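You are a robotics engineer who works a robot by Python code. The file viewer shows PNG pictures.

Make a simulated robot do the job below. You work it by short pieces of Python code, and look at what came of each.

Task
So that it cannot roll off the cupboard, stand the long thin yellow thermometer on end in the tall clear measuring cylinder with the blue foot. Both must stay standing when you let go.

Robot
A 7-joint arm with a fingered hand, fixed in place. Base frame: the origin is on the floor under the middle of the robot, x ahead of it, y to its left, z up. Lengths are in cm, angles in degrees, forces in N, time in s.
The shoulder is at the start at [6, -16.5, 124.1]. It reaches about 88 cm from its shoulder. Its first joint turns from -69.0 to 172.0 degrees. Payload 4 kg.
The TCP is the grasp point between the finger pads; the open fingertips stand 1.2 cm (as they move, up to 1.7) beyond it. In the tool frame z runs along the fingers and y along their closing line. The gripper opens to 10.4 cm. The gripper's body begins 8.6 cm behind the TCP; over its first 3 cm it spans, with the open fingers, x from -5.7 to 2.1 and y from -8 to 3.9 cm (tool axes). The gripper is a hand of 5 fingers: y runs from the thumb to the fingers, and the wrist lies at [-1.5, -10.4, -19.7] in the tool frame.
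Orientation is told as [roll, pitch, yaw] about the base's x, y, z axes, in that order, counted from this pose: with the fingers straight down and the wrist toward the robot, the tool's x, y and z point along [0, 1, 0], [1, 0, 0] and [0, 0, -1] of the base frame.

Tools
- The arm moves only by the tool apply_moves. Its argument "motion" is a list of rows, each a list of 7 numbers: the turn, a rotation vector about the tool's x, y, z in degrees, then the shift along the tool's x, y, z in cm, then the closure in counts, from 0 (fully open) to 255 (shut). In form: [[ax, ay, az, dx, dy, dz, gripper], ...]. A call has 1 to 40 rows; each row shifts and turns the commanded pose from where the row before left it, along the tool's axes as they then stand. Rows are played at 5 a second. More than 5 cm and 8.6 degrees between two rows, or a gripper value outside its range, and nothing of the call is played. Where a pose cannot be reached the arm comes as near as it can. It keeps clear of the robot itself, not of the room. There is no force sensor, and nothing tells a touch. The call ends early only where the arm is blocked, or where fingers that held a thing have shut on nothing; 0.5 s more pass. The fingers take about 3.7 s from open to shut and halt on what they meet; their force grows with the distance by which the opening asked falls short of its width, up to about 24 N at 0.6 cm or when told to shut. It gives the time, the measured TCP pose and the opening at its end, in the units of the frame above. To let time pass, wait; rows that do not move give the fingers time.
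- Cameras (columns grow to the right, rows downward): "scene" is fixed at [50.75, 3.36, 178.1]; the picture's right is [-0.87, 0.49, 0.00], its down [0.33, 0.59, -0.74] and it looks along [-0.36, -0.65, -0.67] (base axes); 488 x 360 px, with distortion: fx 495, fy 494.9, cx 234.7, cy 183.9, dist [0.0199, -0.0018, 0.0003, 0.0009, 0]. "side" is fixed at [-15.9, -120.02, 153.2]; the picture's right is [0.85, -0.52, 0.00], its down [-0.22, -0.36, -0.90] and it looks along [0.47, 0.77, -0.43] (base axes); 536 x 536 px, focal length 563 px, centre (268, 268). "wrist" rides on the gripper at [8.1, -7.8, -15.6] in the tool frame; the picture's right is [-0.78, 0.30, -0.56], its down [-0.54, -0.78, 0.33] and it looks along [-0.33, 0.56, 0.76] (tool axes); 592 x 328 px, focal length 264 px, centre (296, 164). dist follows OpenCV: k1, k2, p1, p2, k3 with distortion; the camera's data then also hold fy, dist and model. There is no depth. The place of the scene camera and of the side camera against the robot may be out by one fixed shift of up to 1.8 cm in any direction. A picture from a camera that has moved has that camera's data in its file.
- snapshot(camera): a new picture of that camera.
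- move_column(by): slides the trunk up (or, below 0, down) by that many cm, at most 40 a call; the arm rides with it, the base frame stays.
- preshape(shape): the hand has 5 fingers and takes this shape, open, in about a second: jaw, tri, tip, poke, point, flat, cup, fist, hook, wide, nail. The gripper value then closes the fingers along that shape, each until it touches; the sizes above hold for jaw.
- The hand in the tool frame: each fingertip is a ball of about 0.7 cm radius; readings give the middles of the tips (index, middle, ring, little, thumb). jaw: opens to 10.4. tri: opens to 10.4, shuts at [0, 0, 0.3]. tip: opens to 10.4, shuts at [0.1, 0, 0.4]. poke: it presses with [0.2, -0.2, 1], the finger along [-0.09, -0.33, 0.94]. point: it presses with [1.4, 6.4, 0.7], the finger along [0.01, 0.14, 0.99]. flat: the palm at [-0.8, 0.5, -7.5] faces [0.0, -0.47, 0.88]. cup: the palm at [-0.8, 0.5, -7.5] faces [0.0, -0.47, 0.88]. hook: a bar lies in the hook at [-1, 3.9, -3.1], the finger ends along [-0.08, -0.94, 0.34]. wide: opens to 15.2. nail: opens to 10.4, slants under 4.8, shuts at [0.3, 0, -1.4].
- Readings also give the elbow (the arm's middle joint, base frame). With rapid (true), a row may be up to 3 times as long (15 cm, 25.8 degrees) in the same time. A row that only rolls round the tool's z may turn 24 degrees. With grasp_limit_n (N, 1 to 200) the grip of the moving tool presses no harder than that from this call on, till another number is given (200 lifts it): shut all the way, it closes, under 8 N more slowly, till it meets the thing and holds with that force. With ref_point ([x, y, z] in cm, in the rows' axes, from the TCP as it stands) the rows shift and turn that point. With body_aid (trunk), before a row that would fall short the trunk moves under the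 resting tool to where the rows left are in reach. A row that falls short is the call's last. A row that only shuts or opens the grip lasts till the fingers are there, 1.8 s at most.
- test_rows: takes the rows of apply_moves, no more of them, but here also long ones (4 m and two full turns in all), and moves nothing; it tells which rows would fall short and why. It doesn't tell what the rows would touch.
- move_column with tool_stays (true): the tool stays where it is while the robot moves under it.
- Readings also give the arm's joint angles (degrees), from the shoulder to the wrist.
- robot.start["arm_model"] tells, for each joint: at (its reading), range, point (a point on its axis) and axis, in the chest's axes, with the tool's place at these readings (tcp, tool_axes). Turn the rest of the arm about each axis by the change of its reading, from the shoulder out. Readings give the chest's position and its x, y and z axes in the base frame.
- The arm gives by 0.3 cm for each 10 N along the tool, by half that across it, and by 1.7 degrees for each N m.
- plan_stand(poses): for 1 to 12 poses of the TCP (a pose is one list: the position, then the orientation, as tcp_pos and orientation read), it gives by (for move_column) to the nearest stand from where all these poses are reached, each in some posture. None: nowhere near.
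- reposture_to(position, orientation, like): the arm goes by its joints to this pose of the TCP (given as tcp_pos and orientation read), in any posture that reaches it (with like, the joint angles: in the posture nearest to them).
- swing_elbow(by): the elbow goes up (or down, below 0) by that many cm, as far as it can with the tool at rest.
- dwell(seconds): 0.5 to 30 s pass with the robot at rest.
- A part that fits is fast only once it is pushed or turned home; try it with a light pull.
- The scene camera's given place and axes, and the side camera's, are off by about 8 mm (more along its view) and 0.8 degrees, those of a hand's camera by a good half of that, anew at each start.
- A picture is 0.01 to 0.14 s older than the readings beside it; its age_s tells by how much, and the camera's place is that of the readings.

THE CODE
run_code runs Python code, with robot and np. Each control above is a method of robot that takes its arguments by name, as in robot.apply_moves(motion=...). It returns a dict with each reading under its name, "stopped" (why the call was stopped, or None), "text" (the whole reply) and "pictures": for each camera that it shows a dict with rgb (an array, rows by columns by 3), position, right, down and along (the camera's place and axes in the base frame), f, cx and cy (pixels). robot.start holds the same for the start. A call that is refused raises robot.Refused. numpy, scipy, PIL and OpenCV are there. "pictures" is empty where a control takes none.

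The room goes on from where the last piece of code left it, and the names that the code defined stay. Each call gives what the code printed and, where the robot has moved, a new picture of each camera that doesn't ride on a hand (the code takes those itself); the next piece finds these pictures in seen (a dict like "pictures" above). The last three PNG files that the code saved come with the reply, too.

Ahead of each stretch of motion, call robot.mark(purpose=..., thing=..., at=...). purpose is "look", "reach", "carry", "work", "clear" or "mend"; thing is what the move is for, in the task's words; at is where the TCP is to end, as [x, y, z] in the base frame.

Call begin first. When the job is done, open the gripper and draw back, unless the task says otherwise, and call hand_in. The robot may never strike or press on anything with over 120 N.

Request:
begin()

```text
The code runs in /workdir/runs/start0.
time: 0.0
tcp_pos: [22.17, -31.2, 138.45]
orientation: [0.2, 0.0, 0.0]
finger_gap: 10.37
shape: jaw
fingertips: [[0.66, 5.77, 0.31], [-1.06, 5.95, 0.36], [-2.78, 5.86, -0.01], [-4.33, 5.66, -1.94], [0.08, -6.0, 0.14]]
joint angles: [53.2, 119.2, 11.4, 116.7, 128.7, -100.6, 29.0]
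elbow: [-6.32, -45.88, 135.77]
trunk travel left (down, up): [-73.6, 17.4]
chest position: [-0.14, -0.42, 124.0]
chest axes: [[1.0, 0.0, 0.0002], [0.0, 1.0, 0.0036], [-0.0002, -0.0036, 1.0]]
at 0 s; pictures: scene, side
```

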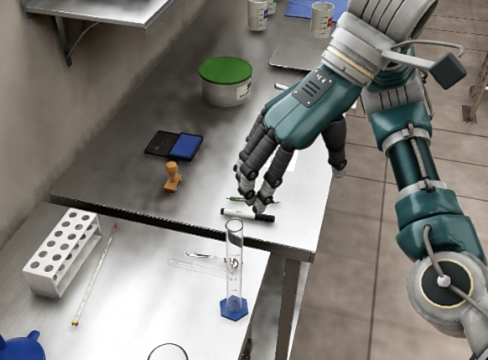

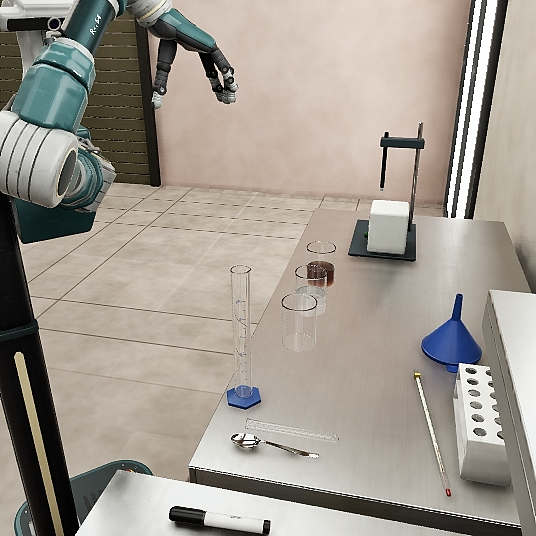

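```python
import cv2
from PIL import Image
print({k:(v if k!='pictures' else {c:{a:b for a,b in p.items() if a!='rgb'} for c,p in v.items()}) for k,v in robot.start.items()})
P0=robot.start['pictures']
def save(p,name,box=None,s=3):
    im=p['rgb'] if isinstance(p,dict) else p
    if box: im=im[box[1]:box[3],box[0]:box[2]]
    Image.fromarray(cv2.resize(np.asarray(im),None,fx=s,fy=s,interpolation=cv2.INTER_CUBIC)).save(name)
w0=robot.snapshot(camera='wrist')
print(w0.keys(), {a:b for a,b in w0['pictures']['wrist'].items() if a!='rgb'})
save(P0['scene'],'a.png',s=3);save(P0['side'],'b.png',s=2);save(w0['pictures']['wrist'],'c.png',s=2)
```

```text
{'stopped': None, 'text': 'time: 0.0\ntcp_pos: [22.17, -31.2, 138.45]\norientation: [0.2, 0.0, 0.0]\nfinger_gap: 10.37\nshape: jaw\nfingertips: [[0.66, 5.77, 0.31], [-1.06, 5.95, 0.36], [-2.78, 5.86, -0.01], [-4.33, 5.66, -1.94], [0.08, -6.0, 0.14]]\njoint angles: [53.2, 119.2, 11.4, 116.7, 128.7, -100.6, 29.0]\nelbow: [-6.32, -45.88, 135.77]\ntrunk travel left (down, up): [-73.6, 17.4]\nchest position: [-0.14, -0.42, 124.0]\nchest axes: [[1.0, 0.0, 0.0002], [0.0, 1.0, 0.0036], [-0.0002, -0.0036, 1.0]]', 'time': 0.0, 'tcp_pos': [22.17, -31.2, 138.45], 'orientation': [0.2, 0.0, 0.0], 'finger_gap': 10.37, 'shape': 'jaw', 'fingertips': [[0.66, 5.77, 0.31], [-1.06, 5.95, 0.36], [-2.78, 5.86, -0.01], [-4.33, 5.66, -1.94], [0.08, -6.0, 0.14]], 'joint angles': [53.2, 119.2, 11.4, 116.7, 128.7, -100.6, 29.0], 'elbow': [-6.32, -45.88, 135.77], 'trunk travel left (down, up)': [-73.6, 17.4], 'chest position': [-0.14, -0.42, 124.0], 'chest axes': [[1.0, 0.0, 0.0002], [0.0, 1.0, 0.0036], [-0.0002, -0.0036, 1.0]], 'pictures': {'scene': {'position': array([ 50.75,   3.36, 178.1 ]), 'right': array([-0.8744,  0.4851,  0.    ]), 'down': array([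 0.325 ,  0.5857, -0.7425]), 'along': array([-0.3602, -0.6493, -0.6698]), 'f': 495.0, 'cx': 234.7, 'cy': 183.9, 'fy': 494.9, 'dist': array([ 0.0199, -0.0018,  0.0003,  0.0009,  0.    ]), 'model': 'radial', 'age_s': 0.084}, 'wrist': {'position': array([ 14.37, -23.07, 154.03]), 'right': array([ 0.2968, -0.7758,  0.5569]), 'down': array([-0.7768, -0.5354, -0.3317]), 'along': array([ 0.5554, -0.3341, -0.7615]), 'f': 264.5, 'cx': 296.0, 'cy': 164.0, 'age_s': 0.032}, 'side': {'position': array([ -15.9 , -120.02,  153.2 ]), 'right': array([ 0.8522, -0.5232,  0.    ]), 'down': array([-0.2229, -0.3631, -0.9047]), 'along': array([ 0.4733,  0.771 , -0.4261]), 'f': 563.2, 'cx': 268.0, 'cy': 268.0, 'age_s': 0.104}}, 'arm_model': {'at': [53.19, 119.16, 11.44, 116.66, 128.67, -100.6, 28.99], 'range': [[-66.0, 170.0], [-23.0, 147.0], [-147.0, 147.0], [2.0, 144.0], [-164.0, 164.0], [-115.0, 115.0], [-172.0, 172.0]], 'point': [[6.02, -9.06, 0.02], [6.02, -16.06, 0.05], [2.04, -24.95, 3.06], [-6.34, -45.51, 11.86], [-0.74, -42.06, 19.95], [11.8, -31.61, 34.34], [15.11, -31.63, 29.95]], 'axis': [[0.0, -1.0, 0.0036], [-0.5993, -0.0029, -0.8005], [-0.39, -0.8723, 0.2951], [-0.804, 0.4788, 0.3526], [0.5761, 0.4805, 0.6613], [0.3874, -0.8729, 0.2967], [0.6015, -0.0046, -0.7988]], 'slides': [False, False, False, False, False, False, False], 'tcp': [22.24, -30.22, 14.6], 'tool_axes': [[-0.0003, 1.0, -0.006], [1.0, 0.0003, -0.0004], [-0.0004, -0.006, -1.0]]}}
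dict_keys(['stopped', 'text', 'taken', 'pictures']) {'position': array([ 14.37, -23.07, 154.03]), 'right': array([ 0.2968, -0.7758,  0.5569]), 'down': array([-0.7768, -0.5354, -0.3317]), 'along': array([ 0.5554, -0.3341, -0.7615]), 'f': 264.5, 'cx': 296.0, 'cy': 164.0, 'age_s': 0.032}
at 0 s; pictures: a.png, b.png, c.png
```

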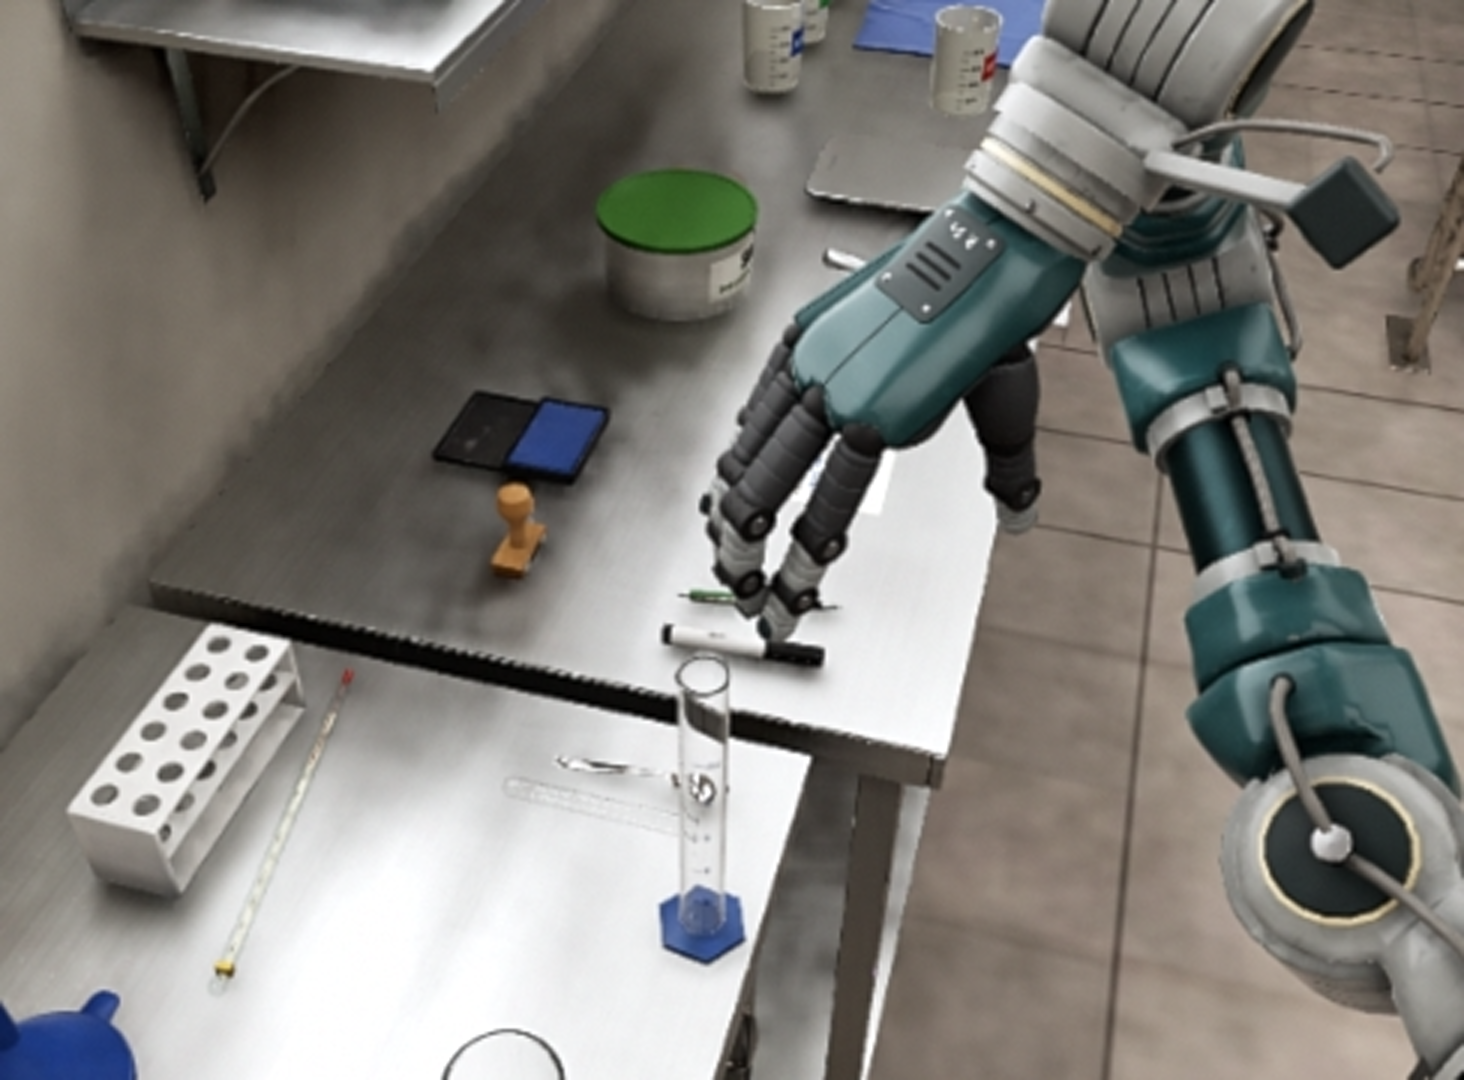

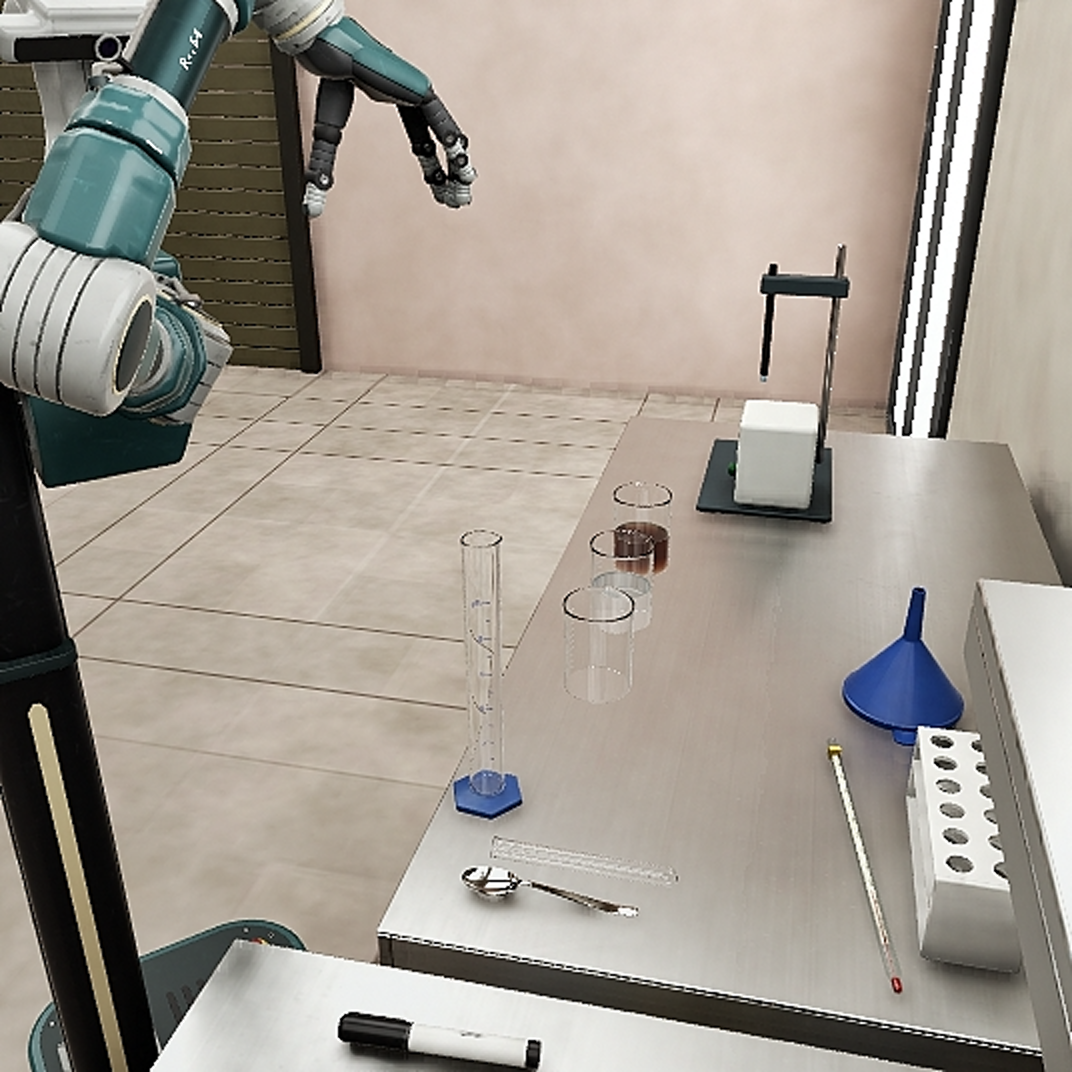

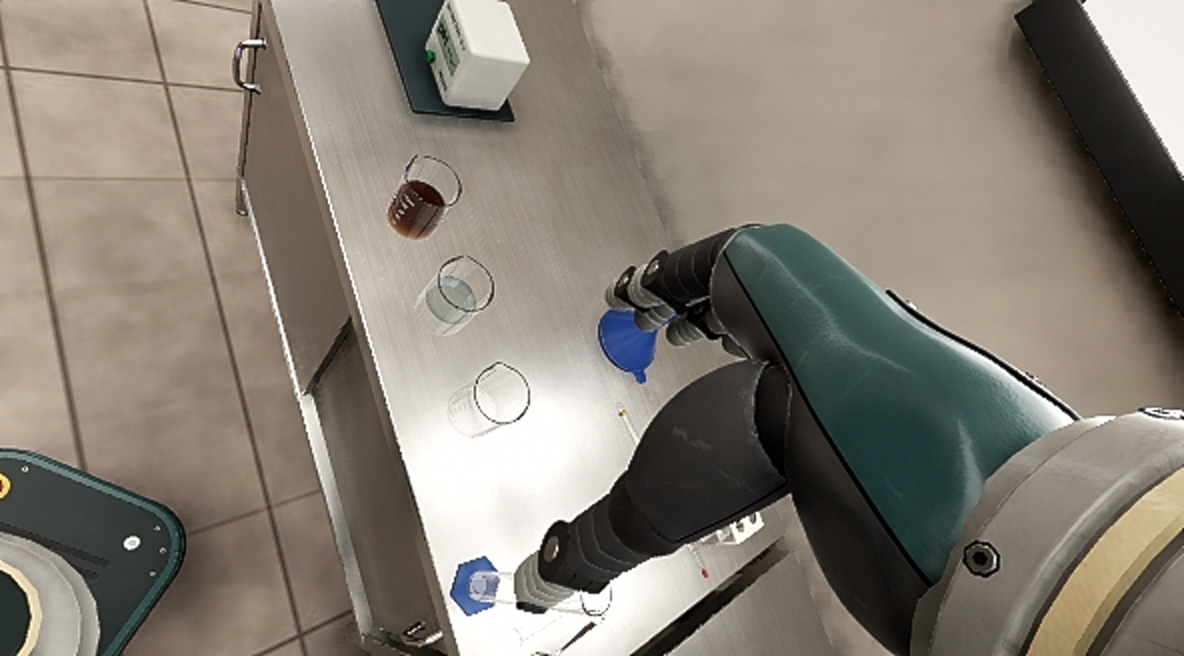

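```python
W0=w0['pictures']['wrist']
def grid(p,name,box,s=8,step=10):
    im=np.asarray(p['rgb'] if isinstance(p,dict) else p)[box[1]:box[3],box[0]:box[2]]
    im=cv2.resize(im,None,fx=s,fy=s,interpolation=cv2.INTER_CUBIC).copy()
    for x in range((box[0]+step-1)//step*step,box[2],step):
        X=int((x-box[0]+.5)*s); cv2.line(im,(X,0),(X,8),(255,0,0),1); cv2.putText(im,str(x),(X-12,20),0,0.4,(255,0,0),1)
        for y in range((box[1]+step-1)//step*step,box[3],step):
            cv2.circle(im,(X,int((y-box[1]+.5)*s)),1,(255,0,255),-1)
    for y in range((box[1]+step-1)//step*step,box[3],step):
        Y=int((y-box[1]+.5)*s); cv2.line(im,(0,Y),(8,Y),(255,0,0),1); cv2.putText(im,str(y),(10,Y+4),0,0.4,(255,0,0),1)
    if name: Image.fromarray(im).save(name)
    return im
grid(P0['scene'],'a.png',(10,190,290,350),5)
grid(P0['side'],'b.png',(180,250,530,520),4)
grid(W0,'c.png',(200,170,410,328),6)
```

```text
at 0 s; pictures: a.png, b.png, c.png
```

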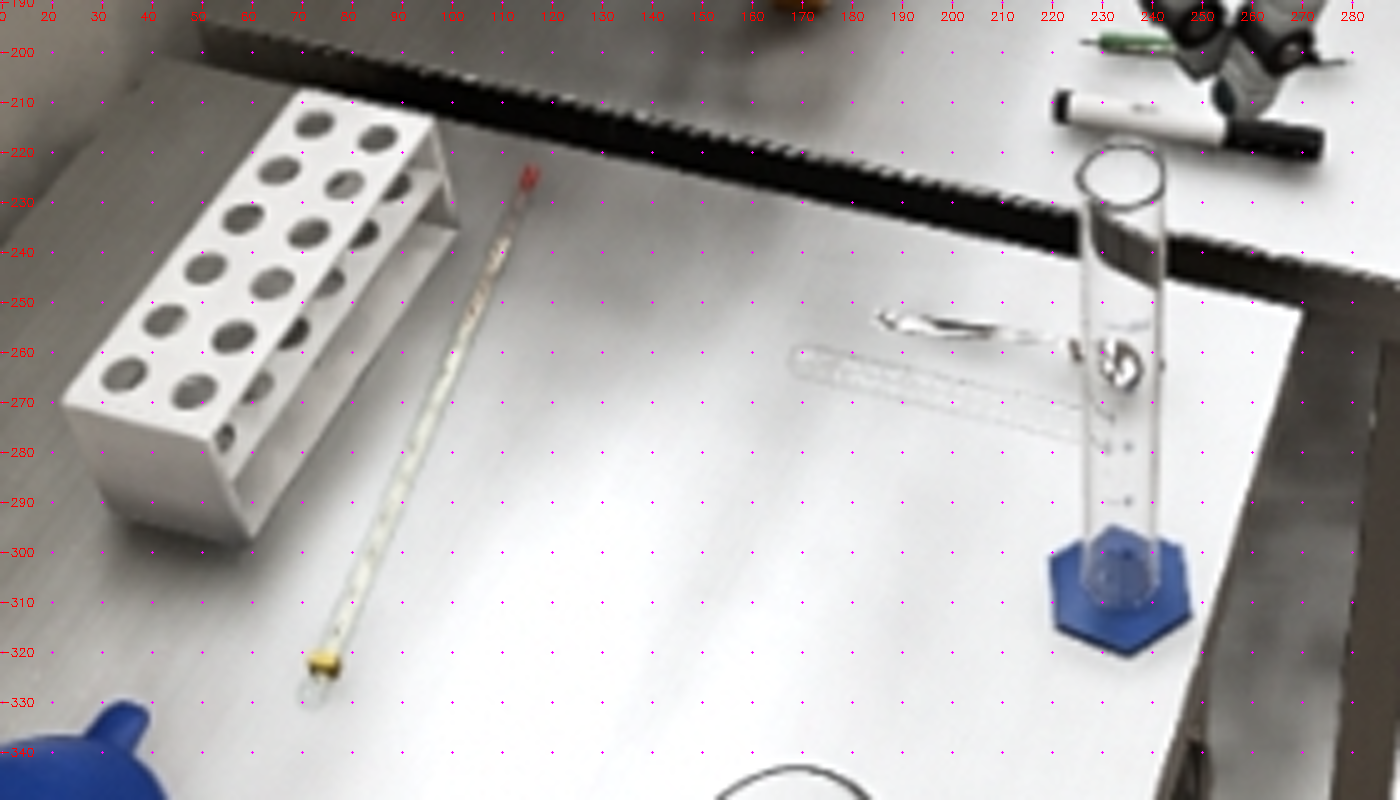

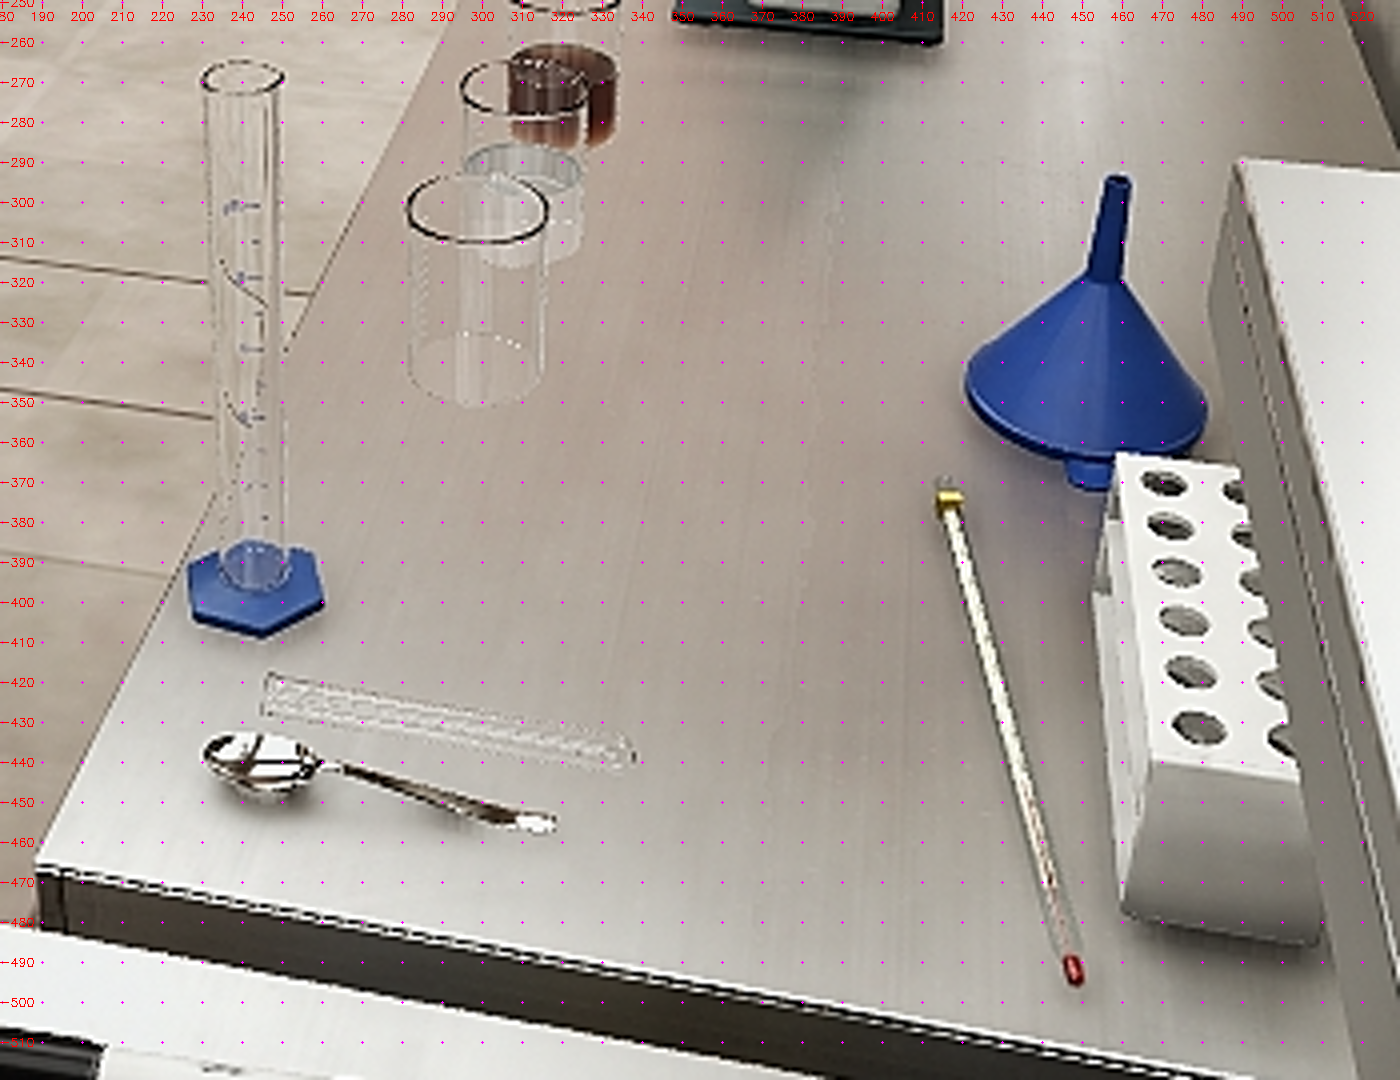

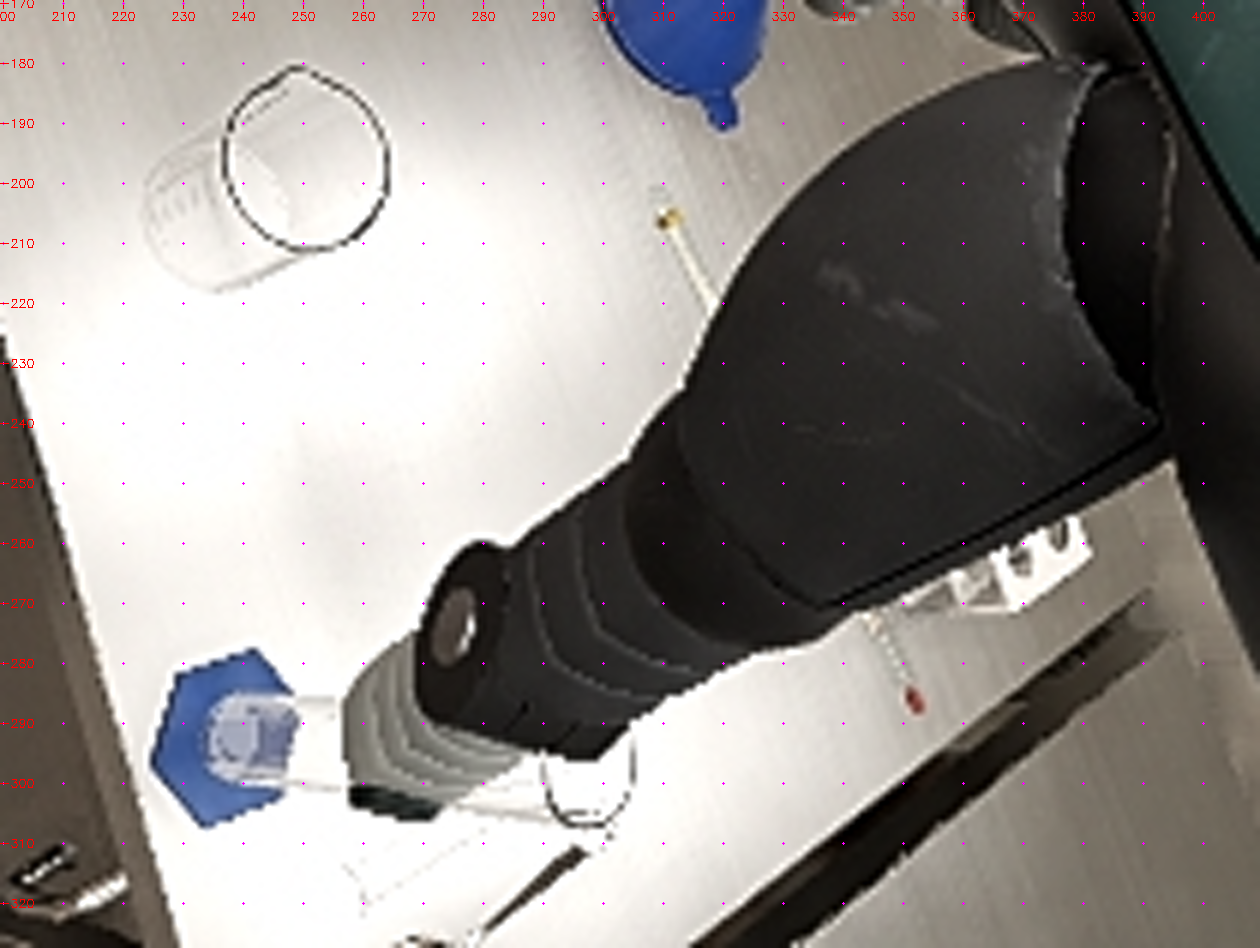

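```python
from scipy.spatial.transform import Rotation as Rot
from scipy.optimize import least_squares
def camR(c): return np.array([c['right'],c['down'],c['along']],float)
def ray(c,u,v):
    K=np.array([[c['f'],0,c['cx']],[0,c.get('fy',c['f']),c['cy']],[0,0,1.]])
    d=c.get('dist',np.zeros(5))
    n=cv2.undistortPoints(np.array([[[u,v]]],float),K,np.array(d,float))[0,0]
    r=camR(c).T@np.array([n[0],n[1],1]); return np.array(c['position'],float),r/np.linalg.norm(r)
def proj(c,X):
    X=np.atleast_2d(np.array(X,float)); q=(X-c['position'])@camR(c).T
    K=np.array([[c['f'],0,c['cx']],[0,c.get('fy',c['f']),c['cy']],[0,0,1.]])
    return cv2.projectPoints(q,np.zeros(3),np.zeros(3),K,np.array(c.get('dist',np.zeros(5)),float))[0][:,0].squeeze()
def tri(obs):
    A=np.zeros((3,3));b=np.zeros(3)
    for c,uv in obs:
        o,r=ray(c,*uv);M=np.eye(3)-np.outer(r,r);A+=M;b+=M@o
    X=np.linalg.solve(A,b)
    return X,[np.round(proj(c,X)-uv,1).tolist() for c,uv in obs]
def onz(c,uv,z):
    o,r=ray(c,*uv);return o+r*(z-o[2])/r[2]
S0,D0=P0['scene'],P0['side']
pts={'bulb':((115.5,225),(448,492),(352,286.2)),
'cap':((74.3,322.5),(416.7,374.5),(311,206)),
'cyltop':((233.8,224.7),(240.2,268.7),(297.7,298)),
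'cylfoot':((233.5,306.8),(243.5,396.5),(237.5,292.5)),
'funneltab':((35,332),(451.5,369),(320,189.5)),
'corner':((270,251.5),(188.5,464.5),None),
'rack_b_near':((101,235.5),(460,477),None),
'rack_t_near':((96,213),(467.5,439),(368.5,271.5)),
'rack_t_far':((51.5,277.5),(458.5,363),None),
'rack_b_far':((59.5,297),(452.5,398),None),
'spoonend':((185,253),(319,455.5),None),
'tubeend':((167.5,261.5),(338.5,438.5),None),
}
np.set_printoptions(precision=2,suppress=True)
for k,v in pts.items():
    print(k,*tri([(c,uv) for c,uv in zip((S0,D0,W0),v) if uv]), tri([(c,uv) for c,uv in zip((S0,D0),v) if uv])[0])
R0=np.array([[0,1,0],[1,0,0],[0,0,-1.]]).T
def o2R(o): return Rot.from_euler('xyz',o,degrees=True).as_matrix()@R0
def R2o(R): return Rot.from_matrix(R@R0.T).as_euler('xyz',degrees=True)
st=robot.start
def tips(st): return np.array(st['tcp_pos'])+np.array(st['fingertips'])@o2R(st['orientation']).T
def overlay(c,X,name,box,s=6,img=None):
    im=grid(c if img is None else img,None,box,s)
    for u,v in np.atleast_2d(proj(c,X)):
        cv2.circle(im,(int((u-box[0]+.5)*s),int((v-box[1]+.5)*s)),3,(0,255,0),-1)
    Image.fromarray(im).save(name)
overlay(S0,tips(st),'a.png',(210,110,370,240))
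overlay(D0,tips(st),'b.png',(130,20,260,130),8)
overlay(W0,tips(st),'c.png',(230,100,400,320),5)
```

```text
bulb [ 35.91 -83.2   90.11] [[-0.1, -0.8], [-4.4, 3.0], [1.2, -2.1]] [ 36.28 -83.13  90.27]
cap [ 51.91 -61.05  90.4 ] [[0.6, -0.9], [-3.3, 3.1], [1.7, -2.4]] [ 52.33 -60.94  90.72]
cyltop [ 21.93 -48.95 114.89] [[-0.1, -1.3], [-3.5, 2.0], [1.6, -3.9]] [ 22.37 -48.71 115.02]
cylfoot [ 21.95 -49.    89.94] [[0.2, -1.0], [-3.2, 1.5], [1.4, -3.1]] [ 22.36 -48.88  90.02]
funneltab [ 59.27 -62.87  89.97] [[1.0, -0.4], [-3.0, 3.1], [1.9, -2.1]] [ 59.65 -62.82  90.38]
corner [  7.53 -58.19  89.49] [[-1.1, 0.1], [-1.7, -0.0]] [  7.53 -58.19  89.49]
rack_b_near [ 40.32 -81.87  89.88] [[-1.4, -0.5], [-2.3, 0.7]] [ 40.32 -81.87  89.88]
rack_t_near [ 39.74 -82.08  97.07] [[0.1, -0.6], [-4.2, 3.3], [1.5, -2.0]] [ 40.1  -82.02  97.3 ]
rack_t_far [ 53.43 -68.58  97.36] [[-1.9, -0.7], [-2.3, 0.9]] [ 53.43 -68.58  97.36]
rack_b_far [ 53.31 -68.83  90.23] [[-1.2, -0.4], [-1.4, 0.5]] [ 53.31 -68.83  90.23]
spoonend [ 25.19 -67.29  89.78] [[-2.0, -0.2], [-3.0, 0.4]] [ 25.19 -67.29  89.78]
tubeend [ 29.76 -66.44  90.37] [[-1.6, -0.2], [-2.2, 0.4]] [ 29.76 -66.44  90.37]
at 0 s; pictures: a.png, b.png, c.png
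```

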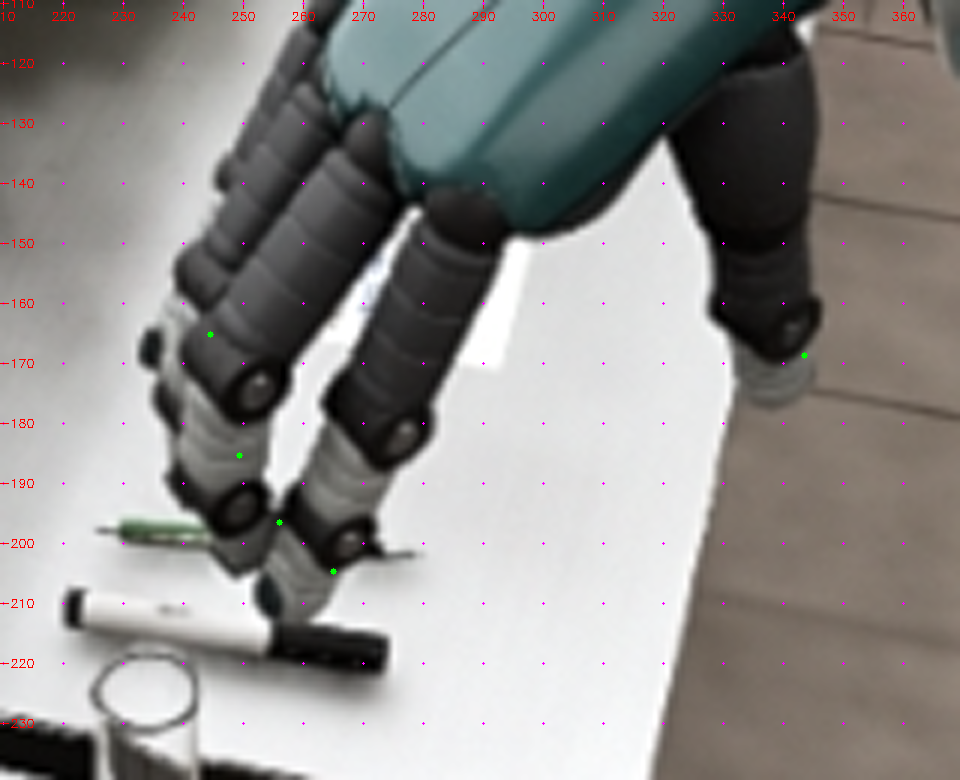

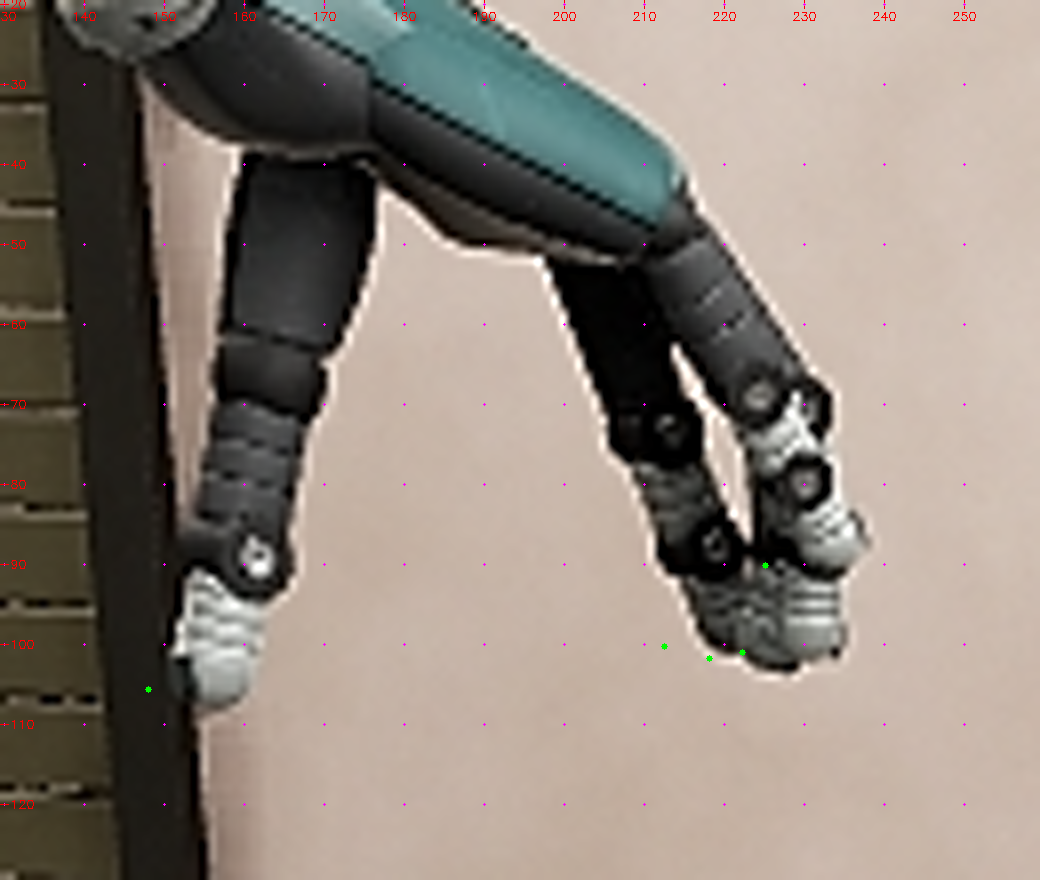

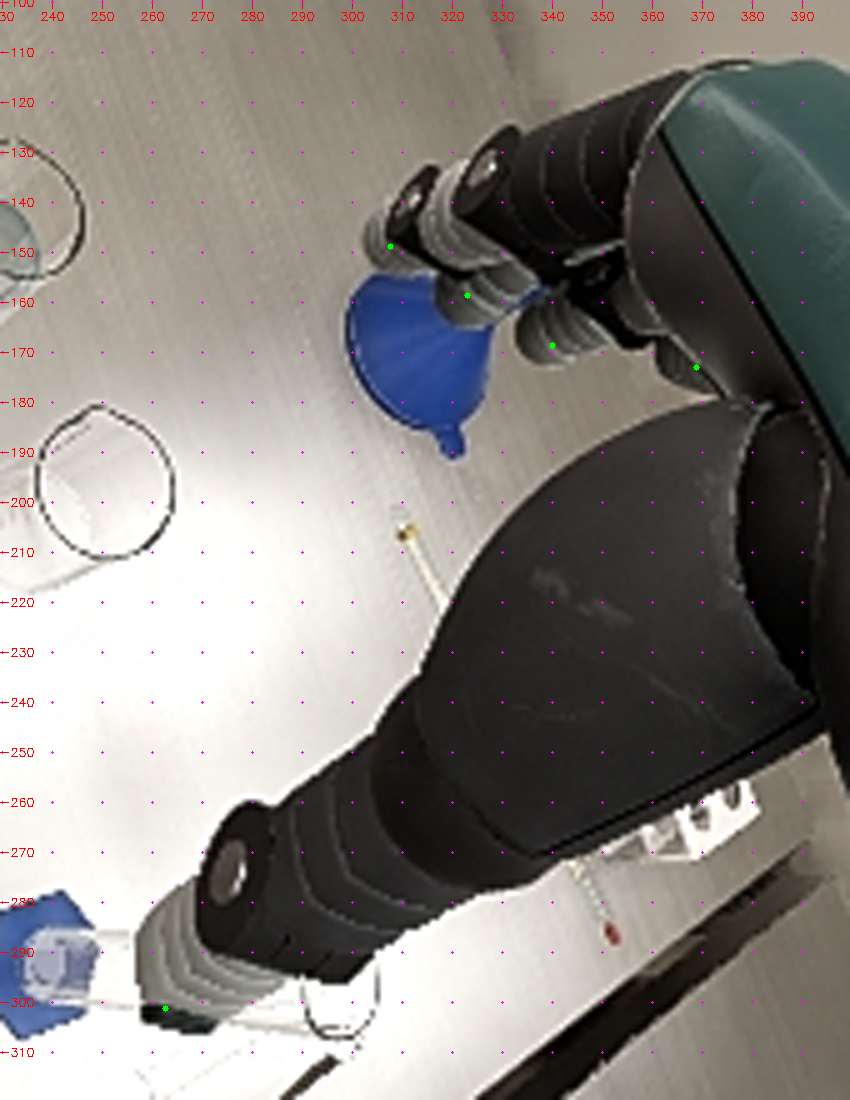

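```python
def snap(cam,n=6):
    ps=[robot.snapshot(camera=cam)['pictures'][cam] for _ in range(n)]
    p=dict(ps[-1]); p['rgb']=np.mean([q['rgb'] for q in ps],0).round().astype(np.uint8); return p
S0=snap('scene');D0=snap('side');W0=snap('wrist')
def mosaic(items,name):
    ims=[grid(p,None,b,s,step=5) for p,b,s in items]
    H=max(i.shape[0] for i in ims)
    Image.fromarray(np.hstack([np.pad(i,((0,H-i.shape[0]),(0,6),(0,0))) for i in ims])).save(name)
mosaic([(D0,(402,360,432,390),14),(D0,(432,472,462,502),14),(S0,(60,310,90,340),14),(S0,(100,212,130,242),14)],'a.png')
mosaic([(D0,(225,255,257,287),13),(D0,(222,375,265,418),10),(S0,(218,210,250,242),13),(S0,(214,288,254,328),10)],'b.png')
print('shelf',tri([(S0,(145,25)),(D0,(489,290))]))
print('table2 corner',tri([(S0,(315,252)),(D0,(118,470))]))
print('marker',tri([(S0,(274,218)),(D0,(170,513))]),tri([(S0,(221,211)),(D0,(270,527))]))
print('funnel tip',tri([(W0,(338,158)),(D0,(459,294))]))
print('beaker',tri([(W0,(250.5,197)),(D0,(299,302))]))
for uv in [(503,222),(530,290),(316,209)]: print(onz(D0,uv,89.6))
for uv in [(45,202),(0,250)]: print(onz(S0,uv,89.6))
for uv in [(290,0),(335,115)]: print(onz(W0,uv,89.6))
print(ray(W0,507,8),ray(W0,591,155))
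```

```text
shelf (array([ 18.65, -95.47, 132.54]), [[-3.0, -2.1], [-9.0, 4.5]])
table2 corner (array([ -1.82, -53.24,  89.06]), [[-0.7, 0.1], [-1.1, -0.1]])
marker (array([  1.41, -66.04,  90.47]), [[-0.7, 0.1], [-1.2, -0.0]]) (array([ 11.72, -74.83,  90.24]), [[-1.5, -0.1], [-2.8, 0.2]])
funnel tip (array([ 63.7 , -58.25, 102.53]), [[2.7, -2.1], [-3.9, 3.9]])
beaker (array([ 39.91, -39.64,  99.36]), [[2.3, -2.1], [-3.1, 1.9]])
[137.06 -14.86  89.6 ]
[102.78 -49.26  89.6 ]
[93.38 26.72 89.6 ]
[ 48.99 -99.95  89.6 ]
[ 61.82 -88.84  89.6 ]
[131.15 -21.32  89.6 ]
[ 91.85 -59.49  89.6 ]
(array([ 14.37, -23.07, 154.03]), array([ 0.89, -0.45, -0.09])) (array([ 14.37, -23.07, 154.03]), array([ 0.61, -0.79, -0.09]))
at 0 s; pictures: a.png, b.png
```

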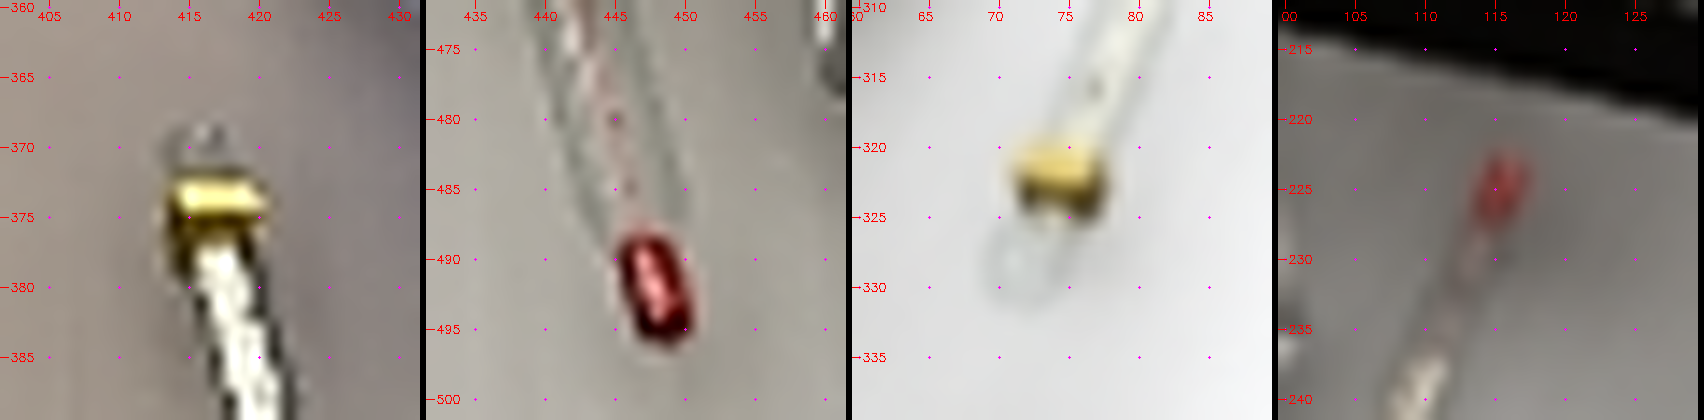

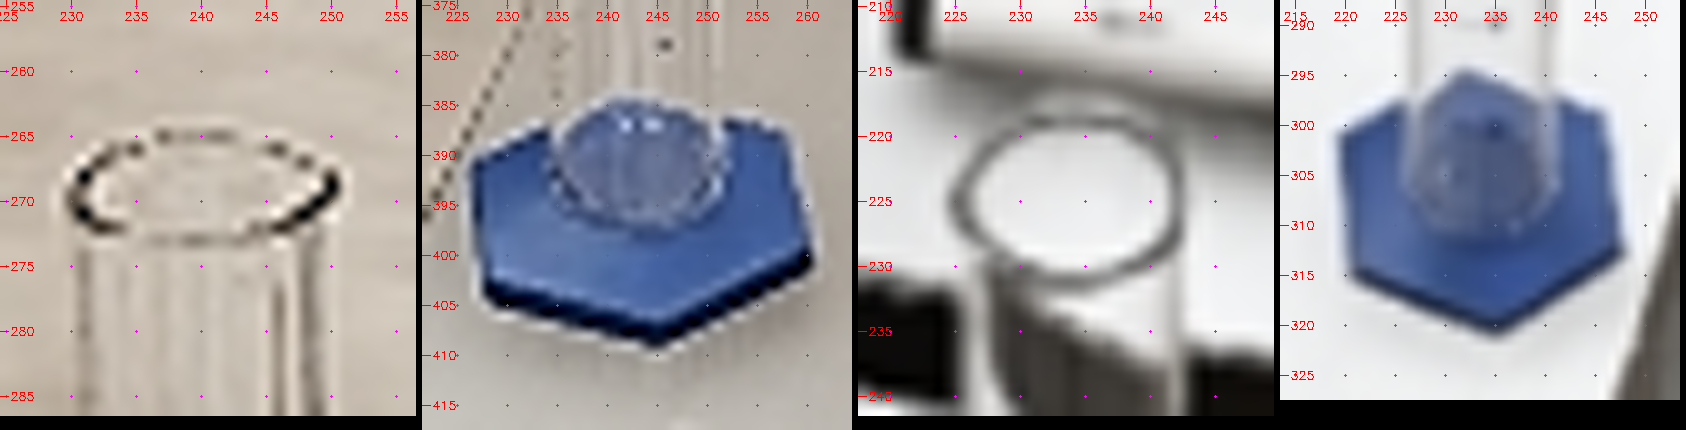

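```python
# camera corrections: per camera 6 params in its own axes
def corr(c,p):
    R=camR(c); R2=Rot.from_rotvec(np.radians(p[3:6])).as_matrix()@R
    d=dict(c); d['position']=np.array(c['position'])+R.T@p[:3]; d['right'],d['down'],d['along']=R2; return d
CI={'scene':0,'side':1,'wrist':2}
OBS=[] # (camname, camdict, pointname or xyz, uv, sigma)
pts['cyltop']=((233.7,225.1),(240.2,269),(297.7,298))
pts['cylfoot']=((233.4,307.0),(243.3,394.7),(238,292.5))
pts['bulb']=((115.3,225.3),(447.8,492.3),(352,286.2))
for k,v in pts.items():
    for n,c,uv in zip(('scene','side','wrist'),(S0,D0,W0),v):
        if uv: OBS.append((n,c,k,uv,0.5 if k in('bulb','cap','cyltop','cylfoot') else 1.0))
OBS+=[('wrist',W0,'beaker',(250.5,197),.8),('side',D0,'beaker',(299,302),.8),('wrist',W0,'beaker2',(233,141.5),.8),('side',D0,'beaker2',(310.5,271.5),.8),('wrist',W0,'beaker3',(216.5,90),.8),('side',D0,'beaker3',(321.2,247),.8)]
T=tips(st)
OBS+=[('scene',S0,T[4],(338.7,171),1),('scene',S0,T[0],(258.3,207.5),1),('scene',S0,T[1],(250,199.5),1),
('side',D0,T[4],(156.3,103.5),1),('side',D0,T[0],(221,97.5),1),('side',D0,T[2],(231,98.5),1),('side',D0,T[3],(233.3,87.5),1),
('wrist',W0,T[0],(309.5,147),2),('wrist',W0,T[1],(324,157.5),2),('wrist',W0,T[2],(340,165.5),2),('wrist',W0,T[4],(268.5,294),3)]
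def bundle(verbose=True):
    names=sorted({o[2] for o in OBS if isinstance(o[2],str)})
    X0=[tri([(o[1],o[3]) for o in OBS if isinstance(o[2],str) and o[2]==n])[0] for n in names]
    sig=np.array([1,1,1,.6,.6,.6]*2+[.3,.3,.4,.35,.35,.35])
    def res(x):
        X=dict(zip(names,x[18:].reshape(-1,3))); r=list(x[:18]/sig)
        for n,c,k,uv,s in OBS:
            r+=list((proj(corr(c,x[6*CI[n]:6*CI[n]+6]),X[k] if isinstance(k,str) else k)-uv)/s)
        r+=list((X['cyltop'][:2]-X['cylfoot'][:2])/.05)
        r.append((X['cap'][2]-X['bulb'][2]-.1)/.1)
        return np.array(r)
    s=least_squares(res,np.r_[np.zeros(18),np.ravel(X0)],loss='soft_l1',f_scale=2)
    sd=np.sqrt(np.diag(np.linalg.inv(s.jac.T@s.jac)))
    global CP,XP
    CP={n:s.x[6*i:6*i+6] for n,i in CI.items()}; XP=dict(zip(names,s.x[18:].reshape(-1,3)))
    if verbose:
        print(CP,'cost',s.cost)
        for i,n in enumerate(names): print(n,XP[n],sd[18+3*i:21+3*i])
        for o,r in zip(OBS,s.fun[18:18+2*len(OBS)].reshape(-1,2)):
            if np.abs(r).max()>1.8: print('big',o[0],o[2],o[3],r*o[4])
bundle()
AM=robot.start['arm_model']
def fk(q,chest=(-0.14,-0.42,124.0)):
    R=np.eye(3);t=np.zeros(3);P=[]
    for i in range(7):
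        p=np.array(AM['point'][i]);a=np.array(AM['axis'][i]);a/=np.linalg.norm(a)
        P.append(R@p+t)
        Ri=Rot.from_rotvec(a*np.radians(q[i]-AM['at'][i])).as_matrix()
        t=t+R@(p-Ri@p);R=R@Ri
    return R@np.array(AM['tcp'])+t+chest,R@np.array(AM['tool_axes']).T,np.array(P)+chest
print(fk(st['joint angles']))
```

```text
{'scene': array([ 0.67,  0.23,  0.62, -0.51, -0.09,  0.37]), 'side': array([-1.14,  0.09,  0.17,  0.19,  0.19, -0.15]), 'wrist': array([-0.25,  0.17, -0.45, -0.04, -0.26,  0.  ])} cost 7.506788012660138
beaker [ 38.97 -39.37  99.39] [0.24 0.24 0.36]
beaker2 [ 48.77 -29.57  99.59] [0.31 0.26 0.4 ]
beaker3 [ 58.77 -19.84  99.57] [0.43 0.32 0.46]
bulb [ 34.81 -82.9   90.53] [0.3  0.4  0.41]
cap [ 50.72 -60.8   90.71] [0.3  0.29 0.4 ]
corner [  6.11 -58.38  89.94] [0.25 0.34 0.43]
cylfoot [ 20.96 -48.86  90.52] [0.15 0.21 0.37]
cyltop [ 20.97 -48.86 114.96] [0.14 0.2  0.2 ]
funneltab [ 58.   -62.59  90.38] [0.36 0.34 0.44]
rack_b_far [ 51.7  -68.6   90.32] [0.36 0.36 0.44]
rack_b_near [ 38.8  -81.64  90.13] [0.35 0.41 0.46]
rack_t_far [ 51.9  -68.35  97.4 ] [0.34 0.35 0.39]
rack_t_near [ 38.67 -81.75  97.44] [0.32 0.4  0.39]
spoonend [ 23.75 -67.32  90.12] [0.27 0.35 0.44]
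tubeend [ 28.25 -66.41  90.65] [0.27 0.34 0.43]
(array([ 22.09, -30.63, 138.57]), array([[ 0.  ,  1.  , -0.  ],
       [ 1.  , -0.  , -0.01],
       [-0.01, -0.  , -1.  ]]), array([[  5.88,  -9.48, 124.02],
       [  5.88, -16.48, 124.05],
       [  1.89, -25.37, 127.06],
       [ -6.5 , -45.92, 135.87],
       [ -0.89, -42.47, 143.95],
       [ 11.67, -32.01, 158.33],
       [ 14.97, -32.03, 153.93]]))
at 0 s; pictures: none, as the robot has not moved
```

```python
h=XP['cap']-XP['bulb'];h[2]=0;h/=np.linalg.norm(h); yaw=np.degrees(np.arctan2(h[1],h[0]))-90
G=XP['cap']-1.6*h
print(h,yaw,G)
robot.mark(purpose='reach',thing='long thin yellow thermometer',at=[float(v) for v in G])
st=robot.preshape(shape='nail');print(st['text'])
def rows_from(p,R,poses,g):
    rows=[]
    for i,(p2,R2) in enumerate(poses):
        rows.append([*Rot.from_matrix(R.T@R2).as_rotvec(degrees=True),*(R.T@(p2-p)),g[i] if hasattr(g,'__len__') else g]);p,R=p2,R2
    return [[float(v) for v in r] for r in rows]
def pose(st): return np.array(st['tcp_pos'],float),o2R(st['orientation'])
def slerp(Ra,Rb,s): return Ra@Rot.from_rotvec(s*Rot.from_matrix(Ra.T@Rb).as_rotvec()).as_matrix()
Rg=o2R([0,0,yaw])
def Rv(a,el=90): # tool x raised by el, toward azimuth a
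    return Rot.from_euler('z',a-90,degrees=True).as_matrix()@Rot.from_euler('x',el,degrees=True).as_matrix()@R0
p,R=pose(st)
for a in (54,30,10):
    print(a,robot.test_rows(motion=rows_from(p,R,[(G+[0,0,10],Rg),(G,Rg),(G+[0,0,6],Rg),(np.array([35,-60,135.]),Rv(a,80)),(np.array([21,-48.9,144.]),Rv(a)),(np.array([21,-48.9,117.]),Rv(a))],0))['text'])
save(snap('wrist',2),'a.png',s=2);save(snap('scene',2),'b.png',(200,60,400,260),4);save(snap('side',2),'c.png',(110,0,280,140),5)
```

```text
[0.58 0.81 0.  ] -35.74098434344673 [ 49.78 -62.1   90.71]
time: 0.9
tcp_pos: [22.14, -31.2, 138.49]
orientation: [0.2, 0.0, 0.0]
finger_gap: 10.3
shape: nail
fingertips: [[-0.01, 5.75, 0.24], [-0.89, -0.24, -4.31], [-2.57, -0.77, -5.03], [-3.6, -0.94, -5.5], [0.08, -6.0, 0.14]]
joint angles: [53.2, 119.2, 11.5, 116.6, 128.7, -100.6, 29.0]
elbow: [-6.32, -45.88, 135.77]
trunk travel left (down, up): [-73.6, 17.4]
chest position: [-0.15, -0.42, 124.0]
chest axes: [[1.0, 0.0, 0.0003], [0.0, 1.0, 0.0036], [-0.0003, -0.0036, 1.0]]
54 would fall short: row 6 (row 6: joint 1, 2 at its end (1 is at the shoulder); short by 4.9 cm and 0.0 degrees; another posture of the arm reaches the last pose; with body_aid the robot looks for a place from which the rows are in reach)
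fingertips at the last pose, as now bent (base frame): [[26.0, -52.0, 117.1], [18.3, -52.1, 116.2], [17.6, -52.5, 114.6], [17.1, -52.8, 113.5], [16.4, -45.2, 117.1]]
30 would fall short: row 6 (row 6: joint 1, 2 at its end (1 is at the shoulder); short by 10.8 cm and 0.0 degrees; another posture of the arm reaches the last pose; with body_aid the robot looks for a place from which the rows are in reach)
fingertips at the last pose, as now bent (base frame): [[24.2, -53.7, 117.1], [17.2, -50.7, 116.2], [16.4, -50.7, 114.6], [15.8, -50.9, 113.5], [18.3, -43.6, 117.1]]
10 would fall short: row 6 (row 6: joint 1, 2 at its end (1 is at the shoulder); short by 13.2 cm and 0.0 degrees; another posture of the arm reaches the last pose; with body_aid the robot looks for a place from which the rows are in reach)
fingertips at the last pose, as now bent (base frame): [[22.4, -54.5, 117.1], [16.8, -49.3, 116.2], [16.0, -49.0, 114.6], [15.4, -48.9, 113.5], [20.3, -43.0, 117.1]]
at 1 s; pictures: scene, side, a.png, b.png, c.png
```

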